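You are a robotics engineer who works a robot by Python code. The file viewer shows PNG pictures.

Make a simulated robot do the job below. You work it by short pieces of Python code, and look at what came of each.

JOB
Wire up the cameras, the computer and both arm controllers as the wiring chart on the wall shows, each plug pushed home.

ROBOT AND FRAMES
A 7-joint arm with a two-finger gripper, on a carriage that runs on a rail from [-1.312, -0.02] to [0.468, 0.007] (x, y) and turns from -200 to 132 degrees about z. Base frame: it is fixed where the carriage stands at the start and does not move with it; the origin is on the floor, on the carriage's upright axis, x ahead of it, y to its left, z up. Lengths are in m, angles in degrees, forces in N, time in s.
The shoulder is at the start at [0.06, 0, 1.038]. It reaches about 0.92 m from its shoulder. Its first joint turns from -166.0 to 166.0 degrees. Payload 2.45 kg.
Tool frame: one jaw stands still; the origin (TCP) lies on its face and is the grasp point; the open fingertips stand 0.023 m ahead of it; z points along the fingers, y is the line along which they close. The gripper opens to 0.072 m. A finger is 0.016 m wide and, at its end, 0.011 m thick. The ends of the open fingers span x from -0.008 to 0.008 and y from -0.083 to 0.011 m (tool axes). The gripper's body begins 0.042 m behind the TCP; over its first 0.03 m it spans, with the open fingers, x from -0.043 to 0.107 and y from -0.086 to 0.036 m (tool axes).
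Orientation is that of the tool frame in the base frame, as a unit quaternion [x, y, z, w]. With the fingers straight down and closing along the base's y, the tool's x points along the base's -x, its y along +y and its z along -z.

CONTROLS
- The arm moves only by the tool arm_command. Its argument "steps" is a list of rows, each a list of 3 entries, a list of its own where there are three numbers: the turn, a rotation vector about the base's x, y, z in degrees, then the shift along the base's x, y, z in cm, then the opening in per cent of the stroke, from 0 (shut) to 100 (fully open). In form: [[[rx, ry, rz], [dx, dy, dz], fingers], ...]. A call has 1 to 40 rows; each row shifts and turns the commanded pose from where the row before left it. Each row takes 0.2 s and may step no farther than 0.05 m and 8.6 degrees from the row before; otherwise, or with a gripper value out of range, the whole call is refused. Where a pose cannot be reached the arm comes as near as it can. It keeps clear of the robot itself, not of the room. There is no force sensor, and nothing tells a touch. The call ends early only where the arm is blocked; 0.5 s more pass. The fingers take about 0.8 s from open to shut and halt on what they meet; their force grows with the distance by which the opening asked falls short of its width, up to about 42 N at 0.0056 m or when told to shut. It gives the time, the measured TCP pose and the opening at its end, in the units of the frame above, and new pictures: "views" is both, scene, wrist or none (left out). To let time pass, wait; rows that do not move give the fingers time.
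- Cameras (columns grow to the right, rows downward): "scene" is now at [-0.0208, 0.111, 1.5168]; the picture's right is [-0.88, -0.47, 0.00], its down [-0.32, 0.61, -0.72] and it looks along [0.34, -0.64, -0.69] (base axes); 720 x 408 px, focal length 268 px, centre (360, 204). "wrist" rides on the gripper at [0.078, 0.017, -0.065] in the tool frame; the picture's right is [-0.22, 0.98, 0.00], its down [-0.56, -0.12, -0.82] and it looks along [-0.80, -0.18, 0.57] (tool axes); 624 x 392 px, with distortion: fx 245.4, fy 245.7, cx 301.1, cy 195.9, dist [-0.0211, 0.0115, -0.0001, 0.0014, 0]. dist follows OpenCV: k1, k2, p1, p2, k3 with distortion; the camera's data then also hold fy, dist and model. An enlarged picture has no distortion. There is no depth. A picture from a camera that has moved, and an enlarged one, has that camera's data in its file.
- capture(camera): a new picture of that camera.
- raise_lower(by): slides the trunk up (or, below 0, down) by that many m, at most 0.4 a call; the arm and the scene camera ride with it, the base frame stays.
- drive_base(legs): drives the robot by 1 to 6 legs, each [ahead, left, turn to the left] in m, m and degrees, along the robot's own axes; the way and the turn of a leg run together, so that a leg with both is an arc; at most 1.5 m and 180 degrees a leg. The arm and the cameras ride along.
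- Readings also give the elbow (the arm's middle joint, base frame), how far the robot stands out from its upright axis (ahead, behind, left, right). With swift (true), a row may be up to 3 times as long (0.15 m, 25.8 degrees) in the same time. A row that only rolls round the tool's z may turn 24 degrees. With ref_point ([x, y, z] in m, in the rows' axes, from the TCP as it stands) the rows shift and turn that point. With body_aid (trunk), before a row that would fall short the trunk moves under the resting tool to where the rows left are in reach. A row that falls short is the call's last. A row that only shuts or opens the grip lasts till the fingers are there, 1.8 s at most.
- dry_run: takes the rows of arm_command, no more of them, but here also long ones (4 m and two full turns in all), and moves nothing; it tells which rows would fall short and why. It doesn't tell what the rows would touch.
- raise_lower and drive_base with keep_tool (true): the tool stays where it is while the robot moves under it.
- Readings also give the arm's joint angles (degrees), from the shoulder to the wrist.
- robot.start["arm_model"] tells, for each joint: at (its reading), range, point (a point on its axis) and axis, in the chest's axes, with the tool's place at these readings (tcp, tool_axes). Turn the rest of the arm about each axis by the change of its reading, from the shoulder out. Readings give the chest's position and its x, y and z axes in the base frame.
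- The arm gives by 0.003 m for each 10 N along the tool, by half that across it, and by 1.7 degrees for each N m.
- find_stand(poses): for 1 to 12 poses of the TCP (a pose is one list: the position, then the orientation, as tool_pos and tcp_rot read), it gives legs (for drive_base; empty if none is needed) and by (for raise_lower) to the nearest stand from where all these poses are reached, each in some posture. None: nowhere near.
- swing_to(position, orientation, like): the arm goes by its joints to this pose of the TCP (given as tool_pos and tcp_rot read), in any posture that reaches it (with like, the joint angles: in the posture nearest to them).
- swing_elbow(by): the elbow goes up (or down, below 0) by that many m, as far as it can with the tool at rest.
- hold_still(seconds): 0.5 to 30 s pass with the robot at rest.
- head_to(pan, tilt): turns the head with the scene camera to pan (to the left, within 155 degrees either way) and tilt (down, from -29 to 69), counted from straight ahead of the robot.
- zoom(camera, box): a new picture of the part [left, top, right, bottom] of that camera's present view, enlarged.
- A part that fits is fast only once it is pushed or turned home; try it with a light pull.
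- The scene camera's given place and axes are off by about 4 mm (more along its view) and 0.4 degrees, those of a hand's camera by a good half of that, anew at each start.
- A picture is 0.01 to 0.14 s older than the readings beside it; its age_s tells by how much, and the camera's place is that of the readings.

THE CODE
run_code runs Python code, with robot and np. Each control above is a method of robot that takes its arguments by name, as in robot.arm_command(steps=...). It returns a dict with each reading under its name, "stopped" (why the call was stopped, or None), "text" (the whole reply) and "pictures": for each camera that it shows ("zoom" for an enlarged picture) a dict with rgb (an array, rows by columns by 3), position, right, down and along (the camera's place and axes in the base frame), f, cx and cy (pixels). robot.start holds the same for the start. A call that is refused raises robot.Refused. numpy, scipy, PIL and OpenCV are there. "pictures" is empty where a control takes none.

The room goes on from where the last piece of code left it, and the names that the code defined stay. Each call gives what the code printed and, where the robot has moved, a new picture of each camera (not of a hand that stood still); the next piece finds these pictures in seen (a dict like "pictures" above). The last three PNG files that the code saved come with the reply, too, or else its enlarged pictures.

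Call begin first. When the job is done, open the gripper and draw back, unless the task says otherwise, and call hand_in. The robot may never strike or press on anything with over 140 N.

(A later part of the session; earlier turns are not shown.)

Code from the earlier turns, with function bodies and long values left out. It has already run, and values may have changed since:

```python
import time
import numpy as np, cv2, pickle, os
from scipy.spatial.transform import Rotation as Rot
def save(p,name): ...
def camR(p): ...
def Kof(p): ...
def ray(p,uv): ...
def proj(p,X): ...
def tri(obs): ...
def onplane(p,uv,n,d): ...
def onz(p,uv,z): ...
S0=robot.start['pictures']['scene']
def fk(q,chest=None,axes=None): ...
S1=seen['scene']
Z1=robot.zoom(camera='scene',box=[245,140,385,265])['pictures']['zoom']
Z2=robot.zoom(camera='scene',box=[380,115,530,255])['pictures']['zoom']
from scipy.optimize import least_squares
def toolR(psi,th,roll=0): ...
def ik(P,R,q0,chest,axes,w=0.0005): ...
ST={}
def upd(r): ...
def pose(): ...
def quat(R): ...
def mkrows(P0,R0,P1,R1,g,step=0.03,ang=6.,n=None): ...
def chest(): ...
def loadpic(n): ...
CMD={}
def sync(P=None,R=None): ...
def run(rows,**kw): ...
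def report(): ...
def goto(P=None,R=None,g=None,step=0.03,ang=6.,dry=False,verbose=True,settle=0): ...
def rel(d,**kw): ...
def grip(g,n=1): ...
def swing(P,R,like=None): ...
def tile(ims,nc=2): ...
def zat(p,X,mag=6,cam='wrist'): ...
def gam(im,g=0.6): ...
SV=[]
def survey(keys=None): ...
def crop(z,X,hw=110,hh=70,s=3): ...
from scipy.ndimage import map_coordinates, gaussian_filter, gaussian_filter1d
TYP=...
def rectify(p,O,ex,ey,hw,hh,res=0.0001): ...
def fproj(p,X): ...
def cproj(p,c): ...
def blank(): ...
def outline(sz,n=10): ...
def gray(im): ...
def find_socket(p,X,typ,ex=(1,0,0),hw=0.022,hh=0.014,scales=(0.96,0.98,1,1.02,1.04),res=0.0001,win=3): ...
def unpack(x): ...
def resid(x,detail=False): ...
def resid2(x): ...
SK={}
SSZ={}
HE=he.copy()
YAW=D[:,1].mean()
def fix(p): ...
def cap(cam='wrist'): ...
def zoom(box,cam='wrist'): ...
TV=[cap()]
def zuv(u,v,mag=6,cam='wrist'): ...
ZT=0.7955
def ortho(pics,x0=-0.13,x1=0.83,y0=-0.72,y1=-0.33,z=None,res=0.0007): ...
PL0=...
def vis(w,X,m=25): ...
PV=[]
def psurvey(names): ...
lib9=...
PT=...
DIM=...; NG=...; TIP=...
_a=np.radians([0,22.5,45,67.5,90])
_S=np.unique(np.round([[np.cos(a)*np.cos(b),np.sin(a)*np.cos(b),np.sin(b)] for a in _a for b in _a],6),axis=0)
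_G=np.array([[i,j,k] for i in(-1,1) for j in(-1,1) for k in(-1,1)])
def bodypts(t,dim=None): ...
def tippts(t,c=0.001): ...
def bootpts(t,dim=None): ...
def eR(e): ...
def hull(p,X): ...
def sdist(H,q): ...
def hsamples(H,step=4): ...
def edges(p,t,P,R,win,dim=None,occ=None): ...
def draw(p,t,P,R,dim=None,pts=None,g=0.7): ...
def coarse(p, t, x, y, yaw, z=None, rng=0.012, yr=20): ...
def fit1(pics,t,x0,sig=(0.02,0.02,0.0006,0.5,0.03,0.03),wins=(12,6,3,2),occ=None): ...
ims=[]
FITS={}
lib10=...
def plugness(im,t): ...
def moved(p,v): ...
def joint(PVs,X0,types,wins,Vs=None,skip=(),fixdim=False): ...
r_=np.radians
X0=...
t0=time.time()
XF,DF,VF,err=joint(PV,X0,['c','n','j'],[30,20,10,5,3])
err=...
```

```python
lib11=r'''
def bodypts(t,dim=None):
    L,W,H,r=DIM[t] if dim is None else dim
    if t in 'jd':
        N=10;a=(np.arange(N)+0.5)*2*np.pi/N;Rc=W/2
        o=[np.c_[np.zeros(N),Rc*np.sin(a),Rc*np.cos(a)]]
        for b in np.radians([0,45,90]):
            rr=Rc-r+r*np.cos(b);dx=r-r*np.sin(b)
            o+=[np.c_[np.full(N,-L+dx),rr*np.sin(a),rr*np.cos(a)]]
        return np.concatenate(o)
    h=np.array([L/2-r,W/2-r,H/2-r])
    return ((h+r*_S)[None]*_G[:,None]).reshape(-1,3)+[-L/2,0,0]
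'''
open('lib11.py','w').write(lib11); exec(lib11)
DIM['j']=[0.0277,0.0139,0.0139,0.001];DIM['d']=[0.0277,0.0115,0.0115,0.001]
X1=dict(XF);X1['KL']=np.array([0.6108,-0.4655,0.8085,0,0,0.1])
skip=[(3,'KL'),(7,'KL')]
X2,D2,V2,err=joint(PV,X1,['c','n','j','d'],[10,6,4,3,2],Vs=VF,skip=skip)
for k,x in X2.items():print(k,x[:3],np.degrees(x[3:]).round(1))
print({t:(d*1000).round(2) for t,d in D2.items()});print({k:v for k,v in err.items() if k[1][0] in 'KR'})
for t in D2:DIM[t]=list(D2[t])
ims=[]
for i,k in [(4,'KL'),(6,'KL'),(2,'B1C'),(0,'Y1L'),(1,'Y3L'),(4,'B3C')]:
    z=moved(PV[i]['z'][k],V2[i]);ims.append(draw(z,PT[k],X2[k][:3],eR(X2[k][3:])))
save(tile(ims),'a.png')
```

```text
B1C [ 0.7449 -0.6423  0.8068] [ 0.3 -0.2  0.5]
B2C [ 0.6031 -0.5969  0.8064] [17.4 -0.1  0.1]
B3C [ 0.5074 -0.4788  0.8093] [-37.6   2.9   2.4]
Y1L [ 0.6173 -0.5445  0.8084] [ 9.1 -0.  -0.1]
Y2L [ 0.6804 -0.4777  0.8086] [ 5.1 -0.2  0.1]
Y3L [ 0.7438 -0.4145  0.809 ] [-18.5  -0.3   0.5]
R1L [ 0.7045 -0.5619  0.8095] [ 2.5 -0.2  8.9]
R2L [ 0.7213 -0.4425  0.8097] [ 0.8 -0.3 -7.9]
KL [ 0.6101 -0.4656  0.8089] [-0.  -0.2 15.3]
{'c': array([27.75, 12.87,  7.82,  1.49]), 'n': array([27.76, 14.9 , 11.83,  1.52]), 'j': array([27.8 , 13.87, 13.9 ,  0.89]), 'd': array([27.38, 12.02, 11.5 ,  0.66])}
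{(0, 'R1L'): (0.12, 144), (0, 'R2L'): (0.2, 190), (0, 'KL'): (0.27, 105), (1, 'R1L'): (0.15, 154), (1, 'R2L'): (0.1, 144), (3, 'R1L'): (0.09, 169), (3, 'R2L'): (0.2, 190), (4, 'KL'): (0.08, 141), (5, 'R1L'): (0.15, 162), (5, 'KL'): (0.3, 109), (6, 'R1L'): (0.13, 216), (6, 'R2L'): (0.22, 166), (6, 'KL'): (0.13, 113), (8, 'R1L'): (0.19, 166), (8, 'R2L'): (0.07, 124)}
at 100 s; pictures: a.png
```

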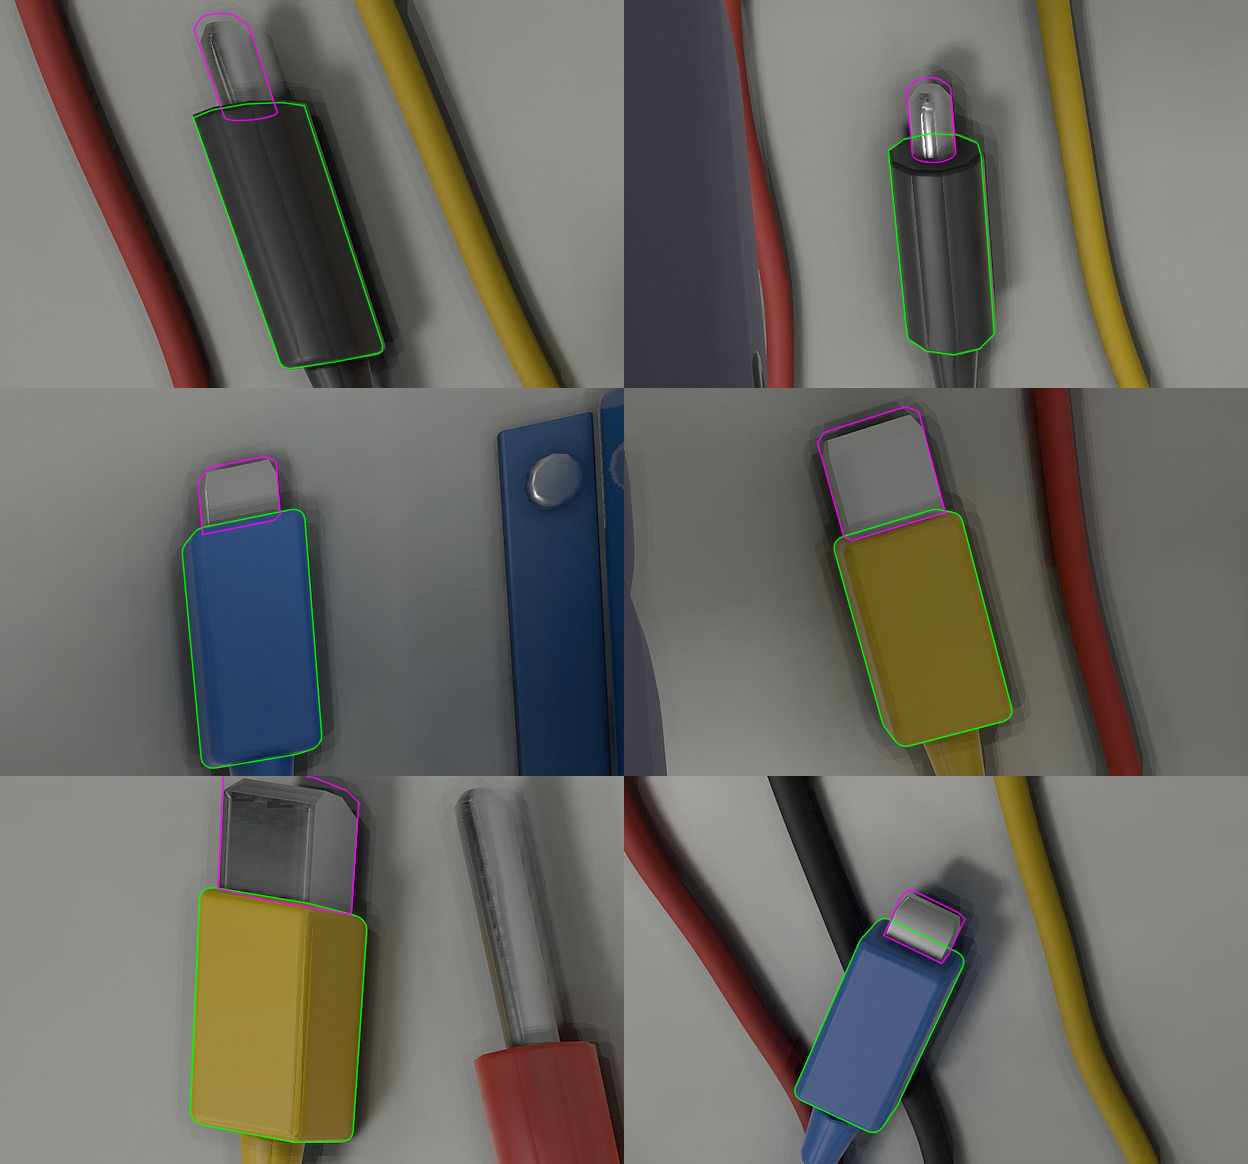

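```python
TIP={'c':[0.0067,0.0083,0.0025],'a':[0.012,0.012,0.0045],'n':[0.013,0.0117,0.008],'j':[0.030,0.00635,0.00635],'d':[0.0095,0.0055,0.0055]}
DIM['d']=[0.0277,0.0119,0.0119,0.0009];DIM['j']=[0.0278,0.01387,0.01387,0.0009]
ZT=0.8024
FN=np.array([-np.sin(YAW),np.cos(YAW),0]);FX=np.array([np.cos(YAW),np.sin(YAW),0]);FD=FN@SK['PO']
for n,Z,uv,k,s in [('cam',Z1,(160,78),'CL',(198,115)),('comp',Z1,(291,32),'U1',(327,101)),('pow',Z1,(500,27),'PO',(526,80)),('net',Z1,(563,17),'NA',(581,74)),('LA',Z2,(248,68),'LN',(256,128)),('saf',Z2,(322,81),'SA',(331,120)),('RA',Z2,(405,58),'RN',(403,113))]:
    print(n,onplane(Z,uv,FN,FD)-onplane(Z,s,FN,FD),onplane(Z,s,FN,FD)-SK[k])
save(gam(tile([TV[1],SV[14]['w']]),0.7),'a.png')
for a,b in [((493,193),(492,129))]: print(tri([(S0,a),(S1,b)]))
print(onplane(S1,(570,243),[1,0,0],-0.11),onplane(S1,(492,129),[1,0,0],-0.11),onz(S1,(535,235),ZT))
```

```text
cam [0.0214 0.0003 0.0555] [0.0043 0.0001 0.0045]
comp [0.0189 0.0003 0.0962] [0.0061 0.0001 0.004 ]
pow [0.0278 0.0004 0.0769] [0.0068 0.0001 0.0022]
net [0.0241 0.0003 0.0815] [0.0075 0.0001 0.002 ]
LA [0.0265 0.0004 0.0947] [0.0073 0.0001 0.0004]
saf [0.028  0.0004 0.0646] [ 0.0065  0.0001 -0.0002]
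RA [0.0275 0.0004 0.0878] [ 0.0074  0.0001 -0.002 ]
(array([-0.1041, -0.768 ,  0.8784]), [6.05, 6.05])
[-0.11   -0.2884  0.8648] [-0.11   -0.7782  0.8779] [-0.0818 -0.3564  0.8024]
at 100 s; pictures: a.png
```

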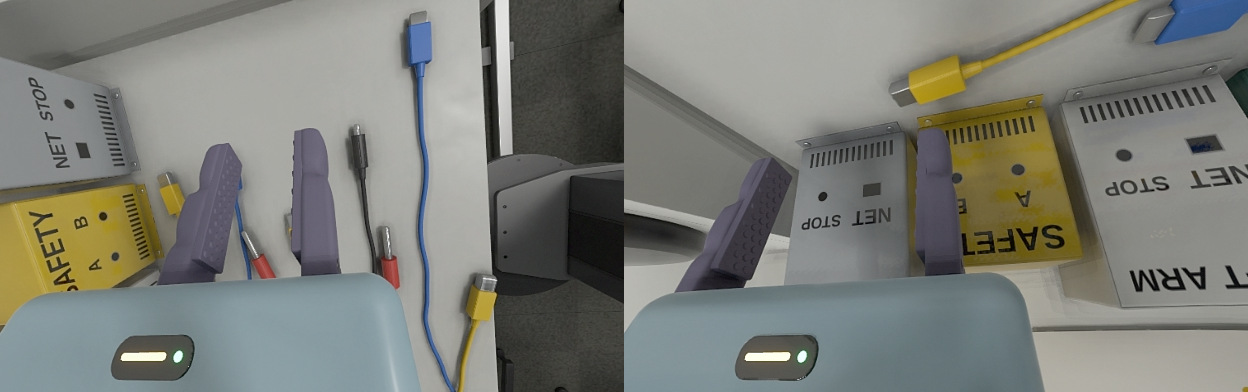

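```python
lib12=r'''
TC=np.array([0.078,0.017,-0.065])
_r=np.array([-0.2183,0.9759,0.0]);_a=np.array([-0.7995,-0.1785,0.5736]);_d=np.cross(_a,_r)
RC0=np.stack([_r,_d,_a],1);u_,s_,v_=np.linalg.svd(RC0);RC0=u_@v_
def handeye():
    return TC+RC0@HE[:3],RC0@Rot.from_rotvec(HE[3:]).as_matrix()
def tool_from_cam(p):
    t,Rc=handeye();R=camR(p)@Rc.T;return p['position']-R@t,R
def fvec(a): return np.array([np.cos(a),np.sin(a),0])
'''
open('lib12.py','w').write(lib12); exec(lib12)
# check the nominal mounting against the readings
print(np.mean([rec['R'].T@(rec['w']['position']-rec['P']) for rec in SV],0),np.mean([Rot.from_matrix((rec['R']@RC0).T@camR(rec['w'])).as_rotvec(degrees=True) for rec in SV],0))
goto([0.66,-0.53,0.88],toolR(0,45),g=15)
goto([0.675,-0.607,0.85],toolR(0,45),settle=1)
P,R=tool_from_cam(cap());print(P-CMD['P'],pose()[0]-CMD['P'])
blank()
```

```text
[ 0.0775  0.0168 -0.0636] [0.0234 0.0207 0.0031]
at [ 0.6609 -0.5312  0.8768] err [ 0.9 -1.2 -3.2] [ 0.02 -0.03  0.26] q [4.1, 57.3, 40.3, 103.2, 33.7, 18.6, 65.0] gap 0.0109
at [ 0.6745 -0.609   0.8473] err [-0.5 -2.  -2.7] [-0.03  0.18  0.36] q [-2.8, 64.2, 32.0, 83.4, 25.1, 32.0, 67.6] gap 0.0109
[ 0.     -0.0028 -0.0042] [-0.0005 -0.002  -0.0027]
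at 102 s; pictures: scene, wrist, a.png
```

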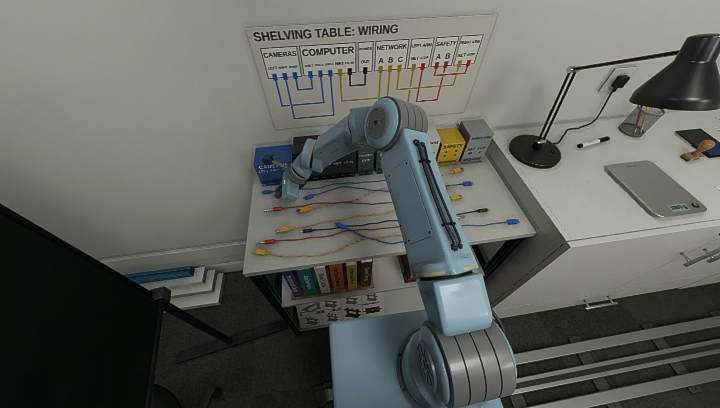

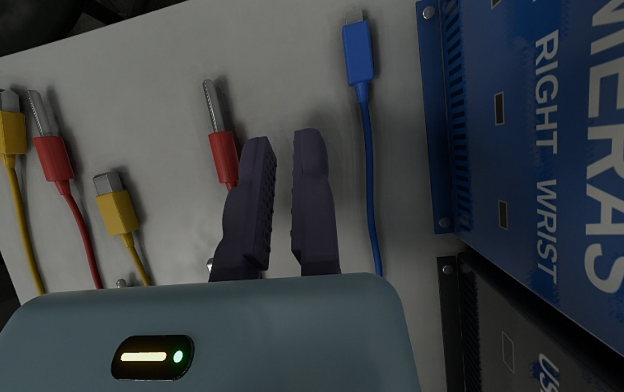

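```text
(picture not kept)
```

```python
lib13=r'''
TC=np.array([0.0775,0.0168,-0.0636])
def sock_edges(p,k,rng=0.003,res=0.0001,occ=None,win=3):
    sz=SSZ[k];X=SK[k];ex=FX;ey=np.array([0,0,1.])
    vd=(X-p['position']);graz=abs(vd@FN)/np.linalg.norm(vd)
    hw=sz[0]+rng+0.002;hh=sz[-1]+rng*(1+0.3/graz)+0.002
    hw=round(hw/res)*res;hh=round(hh/res)*res
    im=rectify(p,X,ex,ey,hw,hh,res);g=gaussian_filter(40*np.log(gray(im)+8),1.0)
    gy,gx=np.gradient(g);H,W=g.shape
    f=lambda e:(np.sign(e)*np.sqrt(np.minimum(np.abs(e),4))).astype(np.float32)
    P,N=outline(sz,12)
    G=X+P[:,:1]*ex+P[:,1:]*ey
    use=np.ones(len(P),bool) if occ is None else ~occ(p,fproj(p,G))
    P=P[use];N=N[use]
    if len(P)<10: return None
    mx=int((hw-sz[0])/res)-1;my=int((hh-sz[-1])/res)-1;sc=np.zeros((2*my+1,2*mx+1),np.float32);cx=W//2;cy=H//2
    for (a,b),(nx,ny) in zip(np.round(P/res).astype(int),N):
        sl=np.s_[cy+b-my:cy+b+my+1,cx+a-mx:cx+a+mx+1];sc+=f(gx[sl]*nx+gy[sl]*ny)
    j,i=np.unravel_index(sc.argmax(),sc.shape);score=sc[j,i]/len(P);i+=cx-mx;j+=cy-my
    t=np.arange(-win-1,win+1.01,0.25);pts=[];ok=[]
    for c,n in zip(P/res+[i,j],N):
        L=c+t[:,None]*n;v=map_coordinates(g,[L[:,1],L[:,0]],order=1,mode='nearest');d=gaussian_filter1d(np.gradient(v)*4,2)
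        m=d.argmax();good=0<m<len(t)-1 and d[m]>0.35;tt=t[m]
        if good: tt+=0.125*(d[m-1]-d[m+1])/(d[m-1]-2*d[m]+d[m+1]-1e-9)
        pts.append(c+tt*n);ok.append(good)
    pts=np.array(pts);ok=np.array(ok)
    G=X+(pts[:,:1]*res-hw)*ex+(pts[:,1:]*res-hh)*ey;c=(G-p['position'])@camR(p)
    vis=gam(im,0.5).copy()
    for q_,o in zip(pts,ok): cv2.circle(vis,(int(round(q_[0])),int(round(q_[1]))),1,(0,255,0) if o else (255,0,0),-1)
    return dict(k=k,rays=(c/c[:,2:])[ok],N=N[ok],score=float(score),vis=vis[::-1,::-1],off=((i-cx)*res,(j-cy)*res),graz=graz)
def solve_cam(w,ds,sp=0.001,sr=0.0014):
    R0=camR(w);C0=w['position']
    def res(v):
        R=Rot.from_rotvec(v[3:]).as_matrix()@R0;C=C0+v[:3];out=[]
        for d in ds:
            k=d['k'];O=SK[k];r=d['rays']@R.T;G=C+r*(((O-C)@FN)/(r@FN))[:,None]-O;q=np.c_[G@FX,G[:,2]]
            e=np.linalg.norm(q,axis=1)-SSZ[k][0] if TYP[k] in 'dj' else (q*d['N']).sum(1)-np.abs(d['N'])@SSZ[k]
            vd=(O-C)/np.linalg.norm(O-C);n3=d['N'][:,:1]*FX+d['N'][:,1:]*[0,0,1.]
            fs=abs(vd@FN)/np.sqrt((vd@FN)**2+(n3@vd)**2)
            out.append(e*fs/0.0001)
        return np.concatenate(out+[v[:3]/sp,v[3:]/sr])
    s=least_squares(res,np.zeros(6),x_scale=1e-3,loss='soft_l1',f_scale=1.0)
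    sd=np.sqrt(np.diag(np.linalg.inv(s.jac.T@s.jac)))
    return s.x,float(np.median(np.abs(s.fun[:-6]))*0.1),sd
def locate(keys,w=None,occ=None,mag=6,minscore=0.6):
    w=cap() if w is None else w;ds=[]
    for k in keys:
        z=zat(w,SK[k],mag);z['position']=w['position'];z['right'],z['down'],z['along']=w['right'],w['down'],w['along']
        d=sock_edges(z,k,occ=occ)
        if d is not None and d['score']>minscore and len(d['N'])>10: d['z']=z;ds.append(d)
    if not ds: return w,None,ds,None
    v,e,sd=solve_cam(w,ds)
    return moved(w,v),v,ds,(e,sd)
'''
open('lib13.py','w').write(lib13); exec(lib13)
goto([0.675,-0.598,0.836],g=0,settle=2)
log=[]
for i in range(16):
    w,v,ds,e=locate(['CR','CW'])
    P,R=tool_from_cam(w);log.append((CMD['P'][2],P[2],pose()[0][2]))
    print(np.round(log[-1],5),((P-CMD['P'])*1000).round(2),(v[:3]*1000).round(1),[round(d['score'],1) for d in ds],round(e[0],3))
    if i==0: save(tile([d['vis'] for d in ds]),'a.png')
    if i>2 and (log[-1][1]-log[-1][0])-(log[1][1]-log[1][0])>0.0012: break
    rel([0,0,-0.001],verbose=False,settle=1)
rel([0,0,0.02])
```

```text
at [ 0.6768 -0.6001  0.8333] err [ 1.8 -2.1 -2.7] [-0.03  0.18  0.36] q [-2.3, 65.2, 33.1, 85.2, 26.4, 29.0, 66.6] gap 0.0
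[0.836  0.8333 0.8333] [ 0.31 -2.74 -2.66] [-0.5  0.3 -0.9] [2.0, 2.0] 0.016
[0.835  0.8321 0.8311] [-0.09 -2.6  -2.92] [-0.4  0.8 -1.8] [2.0, 2.0] 0.018
[0.834  0.831  0.8304] [-0.07 -1.64 -3.03] [ 0.9  0.  -0.6] [2.0, 2.0] 0.022
[0.833  0.8301 0.8291] [-1.32 -1.58 -2.89] [-0.2  0.6 -0.6] [2.0, 2.0] 0.022
[0.832  0.8301 0.8291] [-1.13 -1.5  -1.86] [-0.2  0.5 -0.6] [2.0, 2.0] 0.021
[0.831  0.8281 0.8279] [-1.04 -1.52 -2.9 ] [-0.2  0.3 -1.2] [2.0, 2.0] 0.024
[0.83   0.8269 0.8273] [-1.05 -1.54 -3.09] [-0.3 -0.  -0.8] [2.0, 2.0] 0.024
[0.829  0.8259 0.8265] [-1.07 -1.51 -3.12] [-0.2  0.3 -1. ] [2.0, 2.0] 0.026
[0.828  0.8255 0.8261] [-1.46 -1.35 -2.48] [-0.1  0.3 -1. ] [2.0, 2.0] 0.026
[0.827 0.824 0.825] [-1.49 -1.4  -3.04] [ 0.1 -0.2 -0.6] [2.0, 2.0] 0.029
[0.826  0.8227 0.8234] [-1.53 -1.43 -3.25] [-0.   0.4  0.1] [2.0, 2.0] 0.03
[0.825  0.822  0.8222] [-0.56 -1.53 -3.04] [-0.9  0.6 -1. ] [1.3, 2.0] 0.024
[0.824  0.8219 0.8222] [-0.59 -1.53 -2.06] [-0.8  0.6 -1. ] [1.2, 2.0] 0.024
[0.823  0.822  0.8222] [-0.67 -1.5  -1.  ] [-0.1  0.1 -0.9] [1.2, 2.0] 0.027
at [ 0.6769 -0.5998  0.8413] err [ 1.9 -1.8 -1.7] [-0.03  0.08  0.36] q [-2.4, 64.3, 32.9, 85.7, 26.7, 29.4, 66.7] gap 0.0
at 111 s; pictures: scene, wrist, a.png
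```

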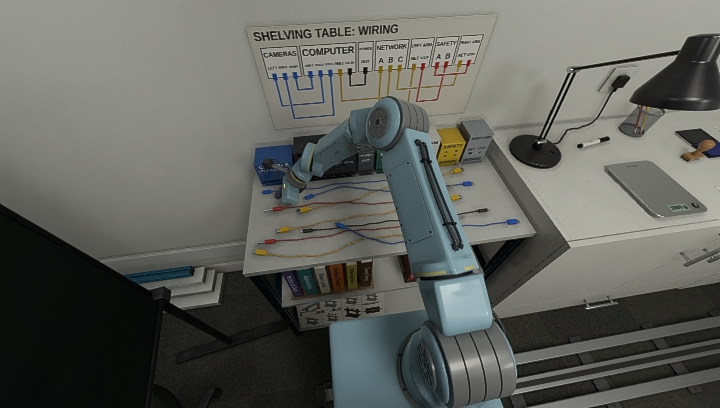

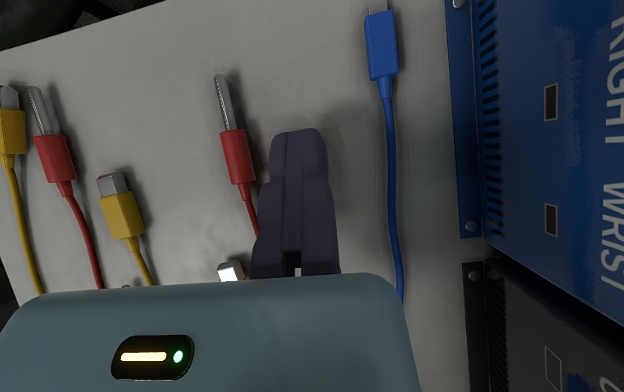

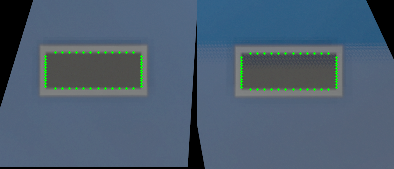

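```python
lib14=r'''
def same(z,w):
    z=dict(z)
    for k in('position','right','down','along'): z[k]=w[k]
    return z
def zplug(w,t,x,mag=None,fwd=0.006):
    R=eR(x[3:]);pts=np.r_[bodypts(t),tippts(t) if t!='j' else tippts(t)*[0.3,1,1]]@R.T+x[:3]
    uv=fproj(w,pts);lo=uv.min(0)-7;hi=uv.max(0)+7;c=(lo+hi)/2
    m=min(6,624/(hi-lo)[0],392/(hi-lo)[1]) if mag is None else mag
    return same(zuv(c[0],c[1],m),w)
def showx(x): return str(np.round(x[:3],4))+' '+str(np.degrees(x[3:]).round(1))
'''
open('lib14.py','w').write(lib14); exec(lib14)
NOM={'c':[0.028,0.013,0.008,0.0015],'n':[0.028,0.015,0.012,0.0015],'j':[0.028,0.014,0.014,0.001]};EFF={k:list(v) for k,v in DIM.items()}
for P in ([0.70,-0.605,0.845],[0.72,-0.61,0.86],[0.69,-0.60,0.875]):
    goto(P,settle=2)
    w,v,ds,e=locate(['CL','CR','CW']);print((v[:3]*1000).round(1),np.degrees(v[3:]).round(2),len(ds),e)
    for k in ('B1C','R1L'):
        t=PT[k];z=zplug(w,t,X2[k])
        for nm,DD in(('eff',EFF),('nom',NOM)):
            DIM[t]=DD[t];x,er,E=fit1([z],t,X2[k],sig=(0.02,0.02,0.02,0.5,0.003,0.003));print(k,nm,showx(x),round(er,2),len(E[0]))
        DIM[t]=EFF[t]
save(draw(z,t,x[:3],eR(x[3:])),'a.png')
```

```text
at [ 0.6999 -0.6064  0.8429] err [-0.1 -1.4 -2.1] [-0.03  0.08  0.36] q [-6.0, 65.0, 31.1, 81.5, 26.4, 31.1, 68.8] gap 0.0
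[-0.1 -0.2 -1.4] [ 0.03 -0.02 -0.01] 3 (0.010479780483524236, array([0.0001, 0.0001, 0.0001, 0.0015, 0.0011, 0.0007]))
B1C eff [ 0.7448 -0.6426  0.8054] [ 0.3 -0.2  0.5] 0.11 160
B1C nom [ 0.7452 -0.6427  0.804 ] [ 0.3 -0.2  0.5] 0.09 161
R1L eff [ 0.7043 -0.5618  0.808 ] [ 2.4 -0.2  8.6] 0.08 137
R1L nom [ 0.7043 -0.5613  0.807 ] [ 2.4 -0.2  9.1] 0.1 137
at [ 0.7211 -0.6103  0.8568] err [ 1.1 -0.3 -3.2] [-0.03  0.08  0.36] q [-9.0, 64.2, 29.4, 78.4, 25.9, 33.4, 71.2] gap 0.0
[ 0.1  0.2 -0.1] [ 0.01  0.06 -0.02] 3 (0.009516838045638815, array([0.0002, 0.0002, 0.0001, 0.0014, 0.0014, 0.0007]))
B1C eff [ 0.745  -0.6426  0.8054] [ 0.2 -0.2 -0.2] 0.19 156
B1C nom [ 0.7452 -0.6428  0.8039] [ 0.2 -0.2 -0.4] 0.19 156
R1L eff [ 0.7045 -0.5618  0.8084] [ 2.4 -0.2  9.6] 0.06 120
R1L nom [ 0.7043 -0.5613  0.8072] [ 2.4 -0.2  9.5] 0.07 120
at [ 0.693  -0.6009  0.8716] err [ 3.  -0.9 -3.4] [-0.03  0.08  0.36] q [-4.3, 61.2, 32.3, 84.6, 25.2, 31.6, 70.5] gap 0.0
[ 0.2 -0.3  0. ] [0.01 0.03 0.  ] 3 (0.011384047694793216, array([0.0002, 0.0002, 0.0001, 0.0014, 0.0012, 0.0006]))
B1C eff [ 0.7447 -0.6425  0.8058] [ 0.2 -0.2  0.5] 0.11 156
B1C nom [ 0.7451 -0.6427  0.8041] [ 0.2 -0.2  0.5] 0.09 157
R1L eff [ 0.7044 -0.5619  0.8085] [ 2.4 -0.2  8.9] 0.09 121
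R1L nom [ 0.7044 -0.5615  0.8075] [ 2.4 -0.2  8. ] 0.08 121
at 113 s; pictures: scene, wrist, a.png
```

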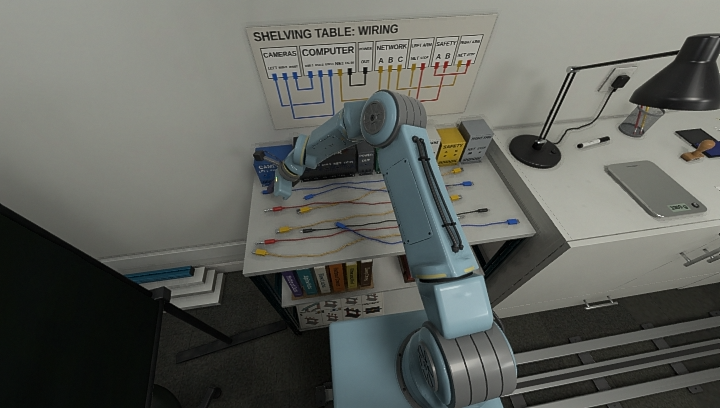

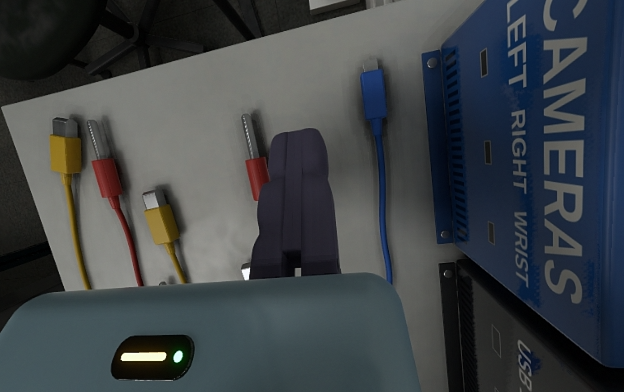

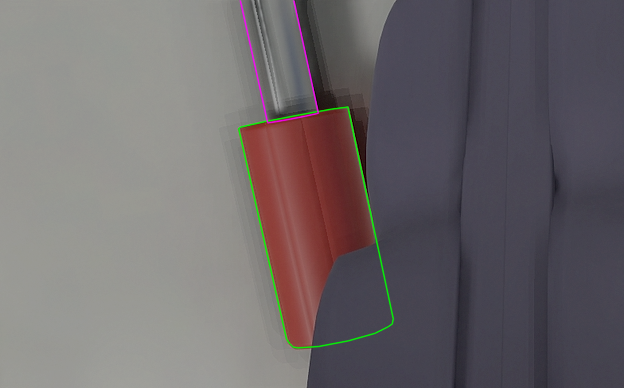

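```python
lib15=r'''
ZT=0.8004;TH=45.
def gpct(gap): return float(np.clip(gap/0.072*100,0,100))
def boxpts(x,y,z): return np.array([[a,b,c] for a in x for b in y for c in z])
def occ_f(p,q,m=2):
    P,R=tool_from_cam(p);g=ST['finger_gap'];o=np.zeros(len(q),bool)
    for B in (boxpts((-0.0085,0.0085),(-0.0005,0.013),(-0.045,0.0235)),boxpts((-0.0085,0.0085),(-g-0.013,-g+0.0005),(-0.045,0.0235))):
        o|=sdist(hull(p,B@R.T+P),q)<m
    return o
def fitplug(k,w=None,x0=None,docoarse=True,sig=(0.02,0.02,0.003,0.5,0.02,0.02),rng=0.008,yr=15):
    t=PT[k];w=cap() if w is None else w;x0=np.array(PX[k] if x0 is None else x0,float)
    if docoarse:
        z=zplug(w,t,x0,mag=3);c=coarse(z,t,x0[0],x0[1],np.degrees(x0[3]),z=x0[2]+0.001,rng=rng,yr=yr)
        x0[[0,1,3]]=c[[0,1,3]]
        x0,e,E=fit1([z],t,x0,sig=(0.02,0.02,0.001,0.5,0.01,0.01),wins=(10,5,3),occ=occ_f)
    z=zplug(w,t,x0);x,e,E=fit1([z],t,x0,sig=sig,wins=(14,6,3,2),occ=occ_f)
    PX[k]=x;LAST['im']=draw(z,t,x[:3],eR(x[3:]),pts=E[0][::3]);LAST['e']=(round(e,2),len(E[0]));LAST['w']=w
    return x
LAST={}
def grasp_pose(k,x,dpsi=0,side=0.002,s=0.0155,clr=0.001,th=None,zabs=False):
    t=PT[k];L,W,H,r=DIM[t];psi=np.degrees(x[3])+dpsi;th=TH if th is None else th;R=toolR(psi,th)
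    G=x[:3]-fvec(x[3])*s;tip=R@np.array([-0.008 if th>0 else 0,0,0.023])
    P=G+R[:,1]*(W/2+side)-tip*[1,1,0]
    P[2]=(ZT if zabs else x[2]-H/2)+clr-tip[2]-0.0003
    return P,R
def servo(Pt,Rt,w,up=0.,**kw):
    P,R=tool_from_cam(w);d=Pt+[0,0,up]-P;dR=Rt@R.T
    kw.setdefault('settle',1);kw.setdefault('verbose',False)
    goto(CMD['P']+d,dR@CMD['R'],**kw);return d
'''
open('lib15.py','w').write(lib15); exec(lib15)
for t in NOM: DIM[t]=list(0.75*np.array(NOM[t])+0.25*np.array(EFF[t]))
DIM['d']=[0.0279,0.01197,0.01197,0.001];DIM['a']=[0.02795,0.01697,0.00896,0.0015]
PX={k:np.array([x,y,ZT+DIM[PT[k]][2]/2,np.radians(a),0,0]) for k,(x,y,a) in PL0.items()}
for k in X2: PX[k]=X2[k]-[0,0,0.002,0,0,0]
k='B1C';Pg,Rg=grasp_pose(k,PX[k],dpsi=-20,side=0.005)
goto(Pg+[0,0.01,0.035],Rg,g=gpct(0.026),settle=3)
x=fitplug(k);print(showx(x),LAST['e'])
Pg,Rg=grasp_pose(k,x,dpsi=-20,side=0.005);print(servo(Pg,Rg,LAST['w'],up=0.015))
x=fitplug(k);print(showx(x),LAST['e'])
save(LAST['im'],'a.png');S=cap('scene');save(zat(S,Pg+[-0.03,0,0.04],6,'scene'),'b.png')
```

```text
at [ 0.7164 -0.6404  0.8551] err [ 0.8 -0.8 -3.3] [0.17 0.01 0.3 ] q [-9.3, 63.3, 29.5, 81.1, 38.2, 15.6, 82.7] gap 0.0257
numpy/_core/fromnumeric.py:3860: RuntimeWarning: Mean of empty slice.
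  return _methods._mean(a, axis=axis, dtype=dtype,
numpy/_core/_methods.py:144: RuntimeWarning: invalid value encountered in scalar divide
  ret = ret.dtype.type(ret / rcount)
[ 0.7383 -0.6499  0.8048] [-4.7 -0.2  0.5] (nan, 0)
[-0.008  -0.013  -0.0174]
[ 0.7446 -0.6423  0.8057] [ 0.2 -0.5  0.1] (0.09, 170)
at 115 s; pictures: scene, wrist, a.png, b.png
```

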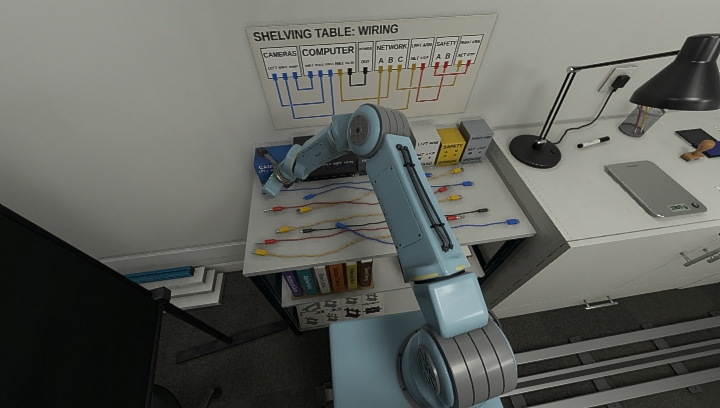

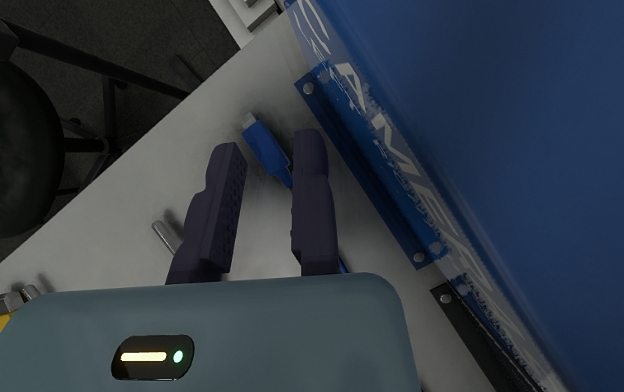

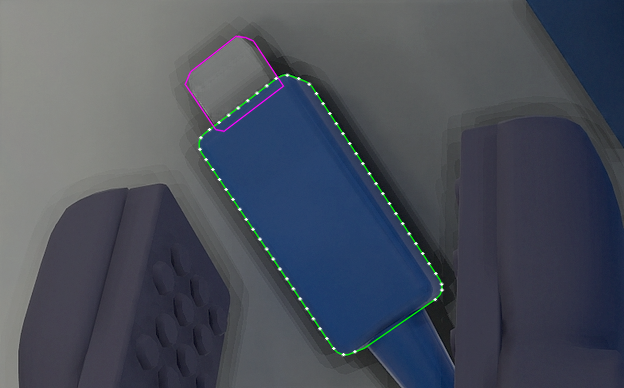

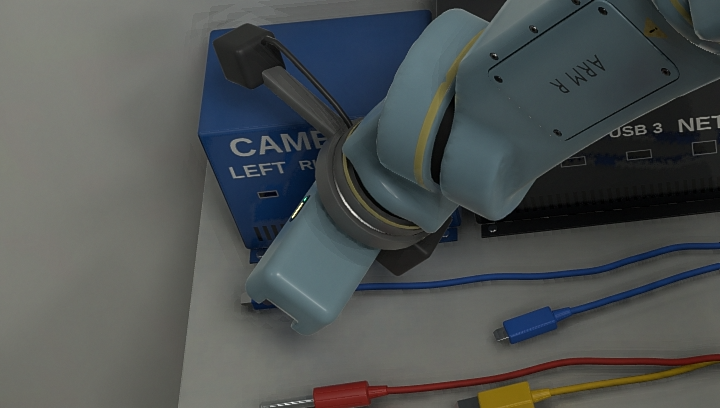

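```python
def good():
    e,n=LAST['e']
    if not(n>40 and e<0.45): save(LAST['im'],'a.png');raise RuntimeError(f'bad fit {e} {n}')
def intool(x,w):
    P,R=tool_from_cam(w);return R.T@(x[:3]-P),R.T@eR(x[3:])
Pg,Rg=grasp_pose(k,x,dpsi=-20,side=0.005);print(servo(Pg,Rg,LAST['w'],up=0.009))
x=fitplug(k,docoarse=False);print(showx(x),LAST['e']);good()
Pg,Rg=grasp_pose(k,x,dpsi=-20,side=0.005);print(servo(Pg,Rg,LAST['w'],up=0.0,step=0.004))
x=fitplug(k,docoarse=False);print(showx(x),LAST['e']);good()
Pg,Rg=grasp_pose(k,x,dpsi=-20,side=0.005);print(Pg-tool_from_cam(LAST['w'])[0]);report()
save(LAST['im'],'a.png');S=cap('scene');save(zat(S,Pg+[-0.03,0,0.04],6,'scene'),'b.png')
```

```text
[ 0.0096  0.0044 -0.0055]
[ 0.7466 -0.6423  0.8065] [ 0.3 -0.3  0.3] (0.09, 130)
[-0.0002 -0.0003 -0.0092]
[ 0.7448 -0.6433  0.8064] [ 0.2 -0.3  0.1] (0.07, 139)
[-0.      0.0006 -0.0008]
at [ 0.7182 -0.6498  0.8247] err [ 1.2 -1.3 -1.7] [0.14 0.27 0.06] q [-9.4, 67.6, 29.7, 77.8, 38.4, 15.0, 81.1] gap 0.0257
at 117 s; pictures: scene, wrist, a.png, b.png
```

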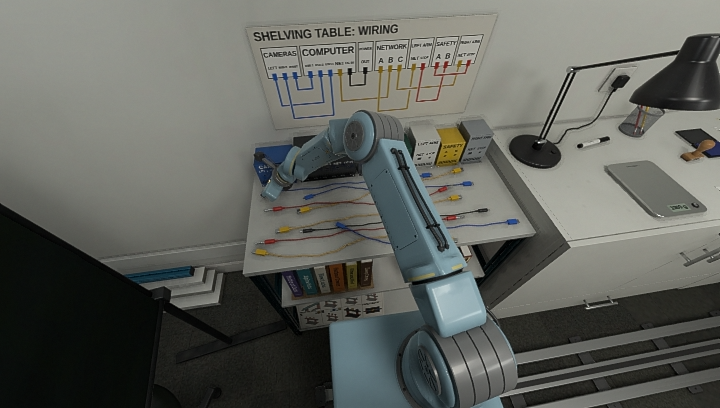

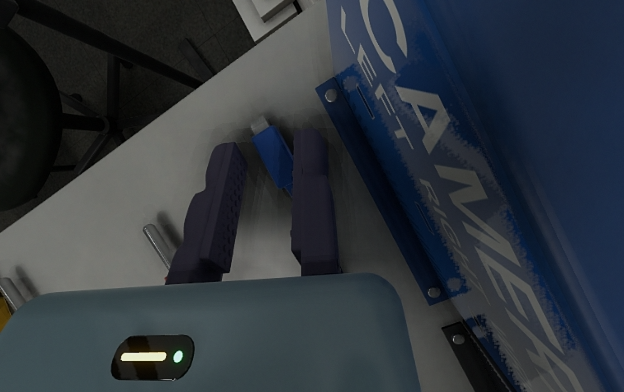

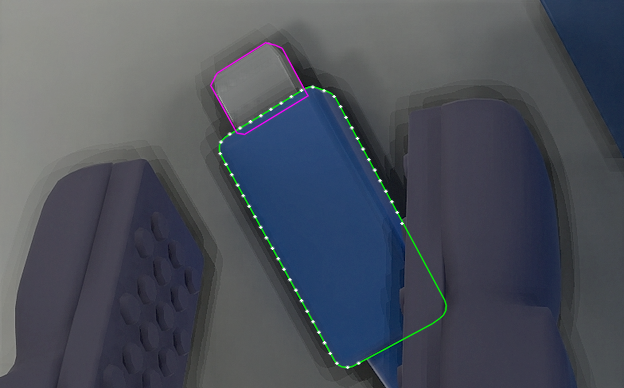

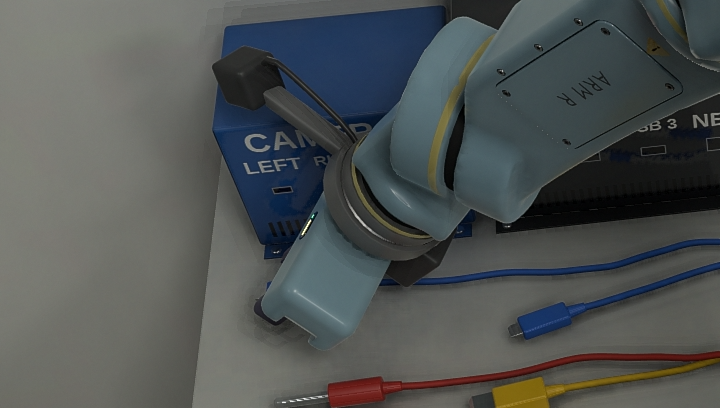

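```python
rel([0,0,-0.001],settle=1)
run([[[0,0,0],[0,0,0],gpct(g)] for g in (0.022,0.018,0.0145)]);print(ST['finger_gap'])
w=cap();z1=zuv(270,160,6)
grip(0,2);report()
w=cap();P,R=tool_from_cam(w)
def nominal_inhand(k,w):
    t=PT[k];P,R=tool_from_cam(w);Rp=R@toolR(0,TH).T
    X=P+Rp@np.array([0.0261,DIM[t][1]/2,-0.0226+DIM[t][2]/2])
    return np.r_[X,Rot.from_matrix(Rp).as_euler('ZYX')]
x=fitplug(k,w,nominal_inhand(k,w),rng=0.004,yr=5);print(showx(x),LAST['e'])
p,r=intool(x,w);print(toolR(0,TH)@p*1000,Rot.from_matrix(toolR(0,TH)@r).as_euler('ZYX',degrees=True))
save(tile([gam(z1,0.7),LAST['im']]),'a.png')
```

```text
at [ 0.717  -0.6502  0.8214] err [ 0.  -1.7 -4. ] [0.14 0.27 0.06] q [-9.3, 67.9, 29.8, 77.8, 38.4, 14.9, 81.0] gap 0.0257
0.014
at [ 0.7169 -0.6503  0.8213] err [-0.1 -1.8 -4.1] [0.14 0.27 0.06] q [-9.3, 67.9, 29.8, 77.8, 38.4, 14.9, 81.0] gap 0.0117
[ 0.7427 -0.6531  0.8053] [-20.4  -0.4  -0. ] (0.07, 40)
[ 25.6719   7.0204 -17.3535] [-0.7569 -0.4649 -0.3694]
at 120 s; pictures: scene, wrist, a.png
```

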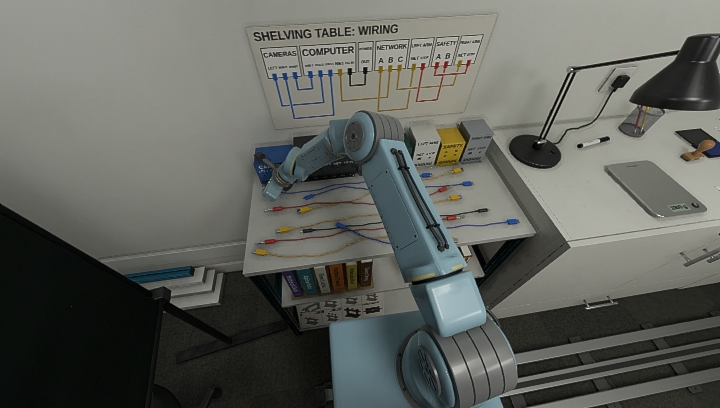

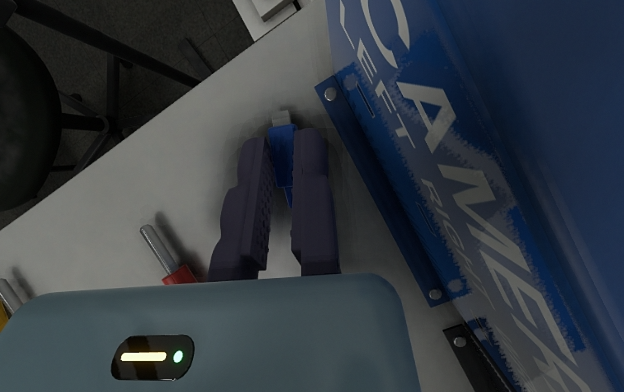

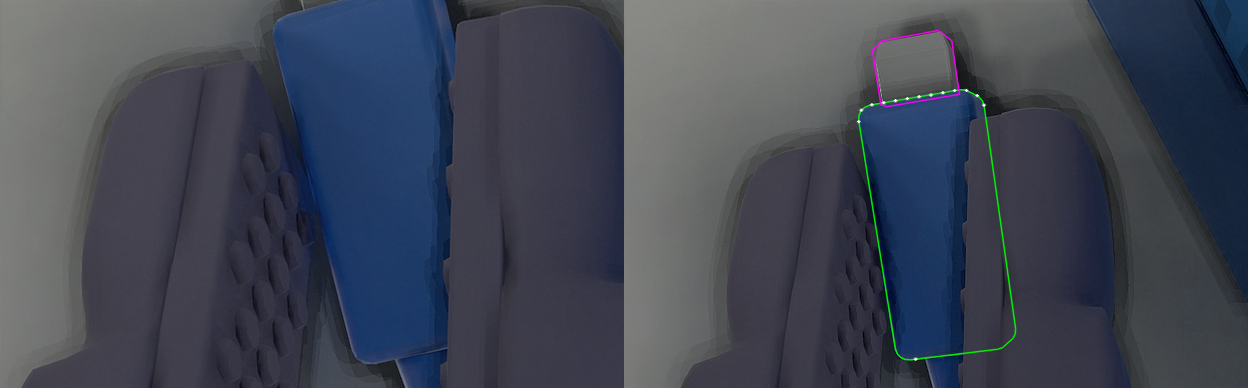

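```python
lib16=r'''
def occ_fix(p,q,m=3):
    P,R=tool_from_cam(p)
    return sdist(hull(p,boxpts((-0.0085,0.0085),(-0.0007,0.013),(-0.045,0.0235))@R.T+P),q)<m
def nominal_inhand(k):
    t=PT[k];return np.array([0.0261,DIM[t][1]/2,-0.0224+DIM[t][2]/2,0,0,0])
def good():
    e,n=LAST['e']
    if not(n>40 and e<0.45): save(LAST['im'],'a.png');raise RuntimeError(f'bad fit {e} {n}')
def handcam(z):
    # the picture with the camera's pose given in the level hand frame (x forward, y left, z up, origin TCP)
    t,Rc=handeye();A=toolR(0,TH);q=dict(z);q['position']=A@t;q['right'],q['down'],q['along']=(A@Rc).T;return q
IH={}
def inhand(k,x0=None,sig=(0.003,0.001,0.002,0.01,0.05,0.01),wins=(16,8,3,2),quiet=False):
    t=PT[k];x0=np.array(nominal_inhand(k) if x0 is None else x0,float)
    if 'handbox' not in LAST or LAST['handbox'][0]!=t:
        w=handcam(cap());uv=fproj(w,np.r_[bodypts(t),tippts(t)*[min(1,0.012/TIP[t][0]),1,1]]+nominal_inhand(k)[:3]);c=(uv.min(0)+uv.max(0))/2;hh=(uv.max(0)-uv.min(0))[1]/2+7
        LAST['handbox']=(t,[c[0]-hh*624/392,c[1]-hh,c[0]+hh*624/392,c[1]+hh])
    z=handcam(zoom(LAST['handbox'][1]))
    x,e,E=fit1([z],t,x0,sig=sig,wins=wins,occ=occ_fix)
    LAST['im']=draw(z,t,x[:3],eR(x[3:]),pts=E[0][::3]);LAST['e']=(round(e,2),len(E[0]));LAST['z']=z
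    if not quiet: print('in hand',(x[:3]*1000).round(2),np.degrees(x[3:]).round(2),LAST['e'])
    IH[k]=x;return x
def scene(box=(225,105,545,290)):
    return zoom(box,'scene')
'''
open('lib16.py','w').write(lib16); exec(lib16)
inhand(k);a=LAST['im']
rel([0,0.004,0.012],step=0.006);rel([-0.01,0.03,0.04],step=0.015,settle=1)
inhand(k);save(tile([a,LAST['im']]),'a.png');save(scene(),'b.png')
```

```text
in hand [ 25.67   7.07 -17.42] [-0.84 -0.36 -0.34] (0.16, 95)
at [ 0.7181 -0.6453  0.8351] err [ 1.1 -0.8 -2.3] [ 0.08  0.28 -0.08] q [-9.2, 66.1, 29.9, 79.5, 38.8, 14.8, 81.4] gap 0.0117
at [ 0.7091 -0.6156  0.8743] err [ 2.1 -1.1 -3.1] [0.14 0.27 0.06] q [-6.2, 59.8, 33.2, 88.6, 41.3, 11.0, 81.6] gap 0.0117
in hand [ 25.69   7.09 -17.52] [-0.62 -0.21 -0.16] (0.11, 84)
at 122 s; pictures: scene, wrist, a.png, b.png
```

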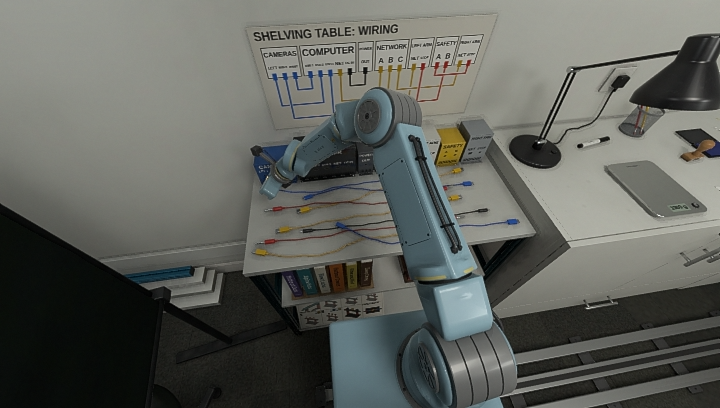

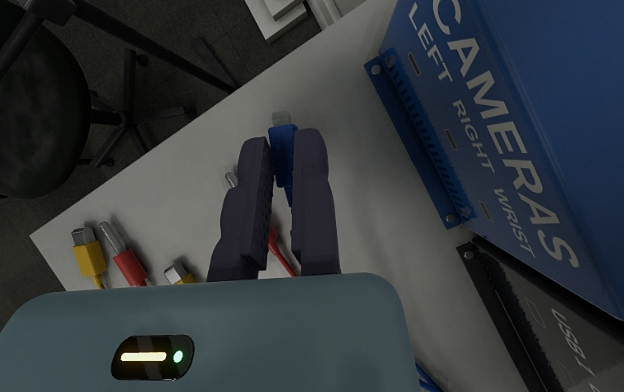

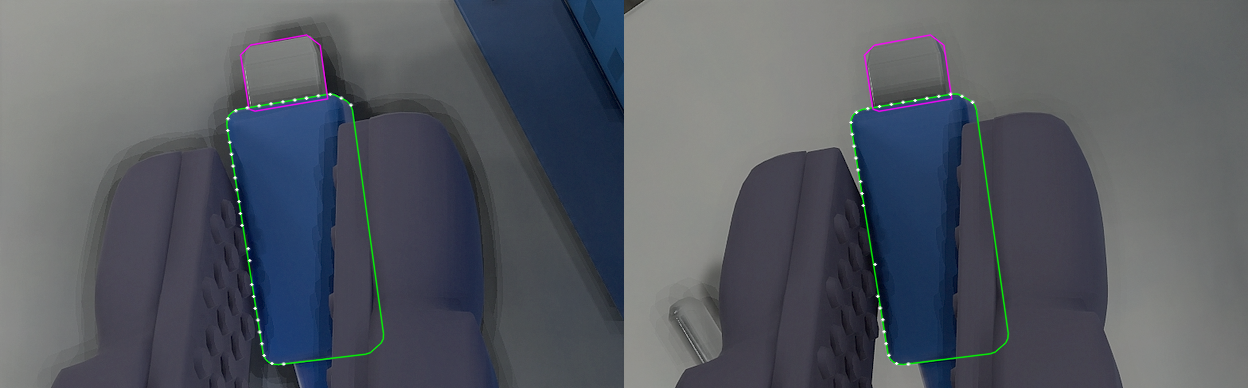

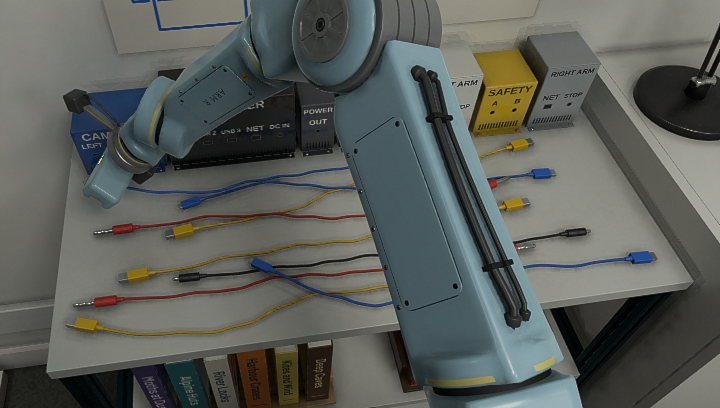

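```python
lib17=r'''
PSI=np.degrees(YAW)-90
def target_tool(k,s,gap,dx=0,dz=0):
    t=PT[k];x=IH[k];e=x[3:].copy()
    if t in 'jd': e[2]=0
    Rp=eR([np.radians(PSI),0,0]);A=toolR(0,TH);Rh=Rp@eR(e).T
    sh=SK[s]+FN*(gap+TIP[t][0])+FX*dx+np.array([0,0,dz])
    return sh-Rh@x[:3],Rh@A
def plug_world(k,w):
    P,R=tool_from_cam(w);Rh=R@toolR(0,TH).T;x=IH[k];return P+Rh@x[:3],Rh@eR(x[3:])
def occ_hand(k):
    def f(p,q):
        P,R=plug_world(k,p);t=PT[k];o=occ_f(p,q,4)
        for B in (bodypts(t),tippts(t)): o|=sdist(hull(p,B@R.T+P),q)<5
        return o
    return f
def nbrs(s,d=0.1):
    return sorted([j for j in SK if abs(SK[j][0]-SK[s][0])<d and j not in DONE],key=lambda j:abs(SK[j][0]-SK[s][0]))[:3]
DONE={}
def measure(k,s,keys=None,quiet=False):
    w,v,ds,e=locate(nbrs(s) if keys is None else keys,occ=occ_hand(k))
    P,R=plug_world(k,w);tip=P+R[:,0]*TIP[PT[k]][0]-SK[s]
    o=np.array([tip@FX,tip@FN,tip[2]]);ang=Rot.from_matrix(eR([np.radians(PSI),0,0]).T@R).as_euler('ZYX',degrees=True)
    LAST['w']=w;LAST['ds']=ds;LAST['o']=o;LAST['v']=v
    if not quiet: print('tip x,gap,z mm',(o*1000).round(2),'ang',ang.round(2),'|',[(d['k'],round(d['score'],1),len(d['N'])) for d in ds],None if v is None else ((v[:3]*1000).round(1),round(e[0],3),(e[1][:3]*1000).round(2)))
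    return o
def tipview(k,s,mag=6):
    w=LAST['w'];P,R=plug_world(k,w);t=PT[k];z=same(zat(w,(SK[s]+P)/2,mag),w);im=draw(z,t,P,R,g=0.6)
    q,_=outline(SSZ[s],12)
    for uv in fproj(z,SK[s]+q[:,:1]*FX+q[:,1:]*[0,0,1.]): cv2.circle(im,(int(round(uv[0]*8)),int(round(uv[1]*8))),6,(255,255,0),-1,cv2.LINE_AA,3)
    return im
'''
open('lib17.py','w').write(lib17); exec(lib17)
s='CW';Pt,Rt=target_tool(k,s,0.04,dz=0.012)
print(Pt,goto(Pt,Rt,dry=True)['text'])
goto(Pt,Rt,settle=1)
inhand(k,IH[k]);measure(k,s)
save(tile([d['vis'] for d in LAST['ds']],3),'a.png');save(scene(),'b.png')
```

```text
[ 0.644  -0.612   0.8751] every row is in reach
at [ 0.6436 -0.6136  0.871 ] err [-0.4 -1.6 -4.1] [-0.03  0.04 -0.2 ] q [-8.8, 59.1, 41.2, 100.2, 79.8, -60.5, 137.8] gap 0.0117
in hand [ 25.74   7.07 -16.54] [ 0.31 -4.54  0.12] (0.39, 66)
tip x,gap,z mm [-3.02 39.27  9.77] ang [ 0.74 -4.32  0.23] | [('CW', 2.0, 48), ('CR', 2.0, 48), ('U1', 0.7, 15)] (array([-2.4,  1. , -0.9]), 0.005, array([0.18, 0.2 , 0.14]))
at 125 s; pictures: scene, wrist, a.png, b.png
```

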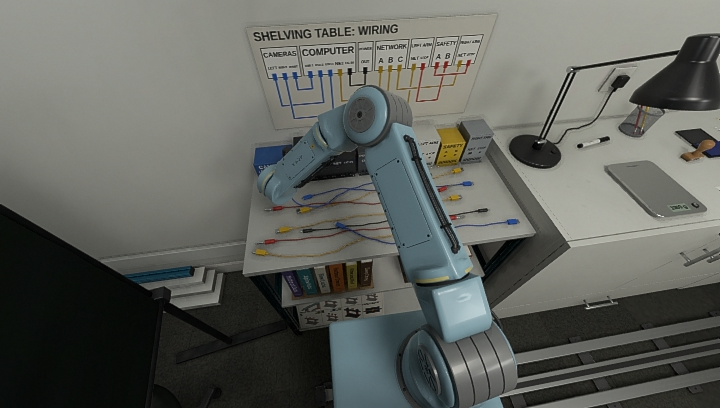

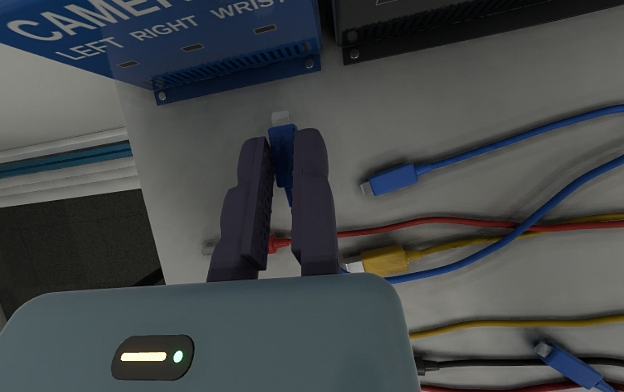

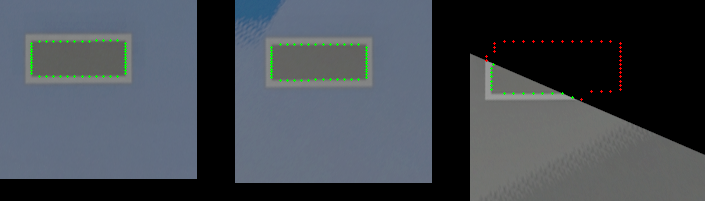

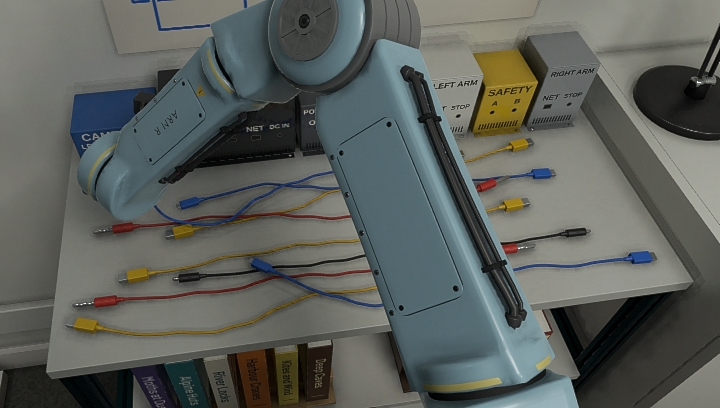

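```python
zold=None
z=LAST['z'];xa=np.array([0.02569,0.00709,-0.01752,*np.radians([-0.62,-0.21,-0.16])])
pn=plugness(z['rgb'],'c')
save(tile([LAST['im'],draw(z,'c',xa[:3],eR(xa[3:]),g=0.5),np.clip(pn*4,0,255).astype(np.uint8),gam(z,0.45)]),'a.png')
```

```text
at 125 s; pictures: a.png
```

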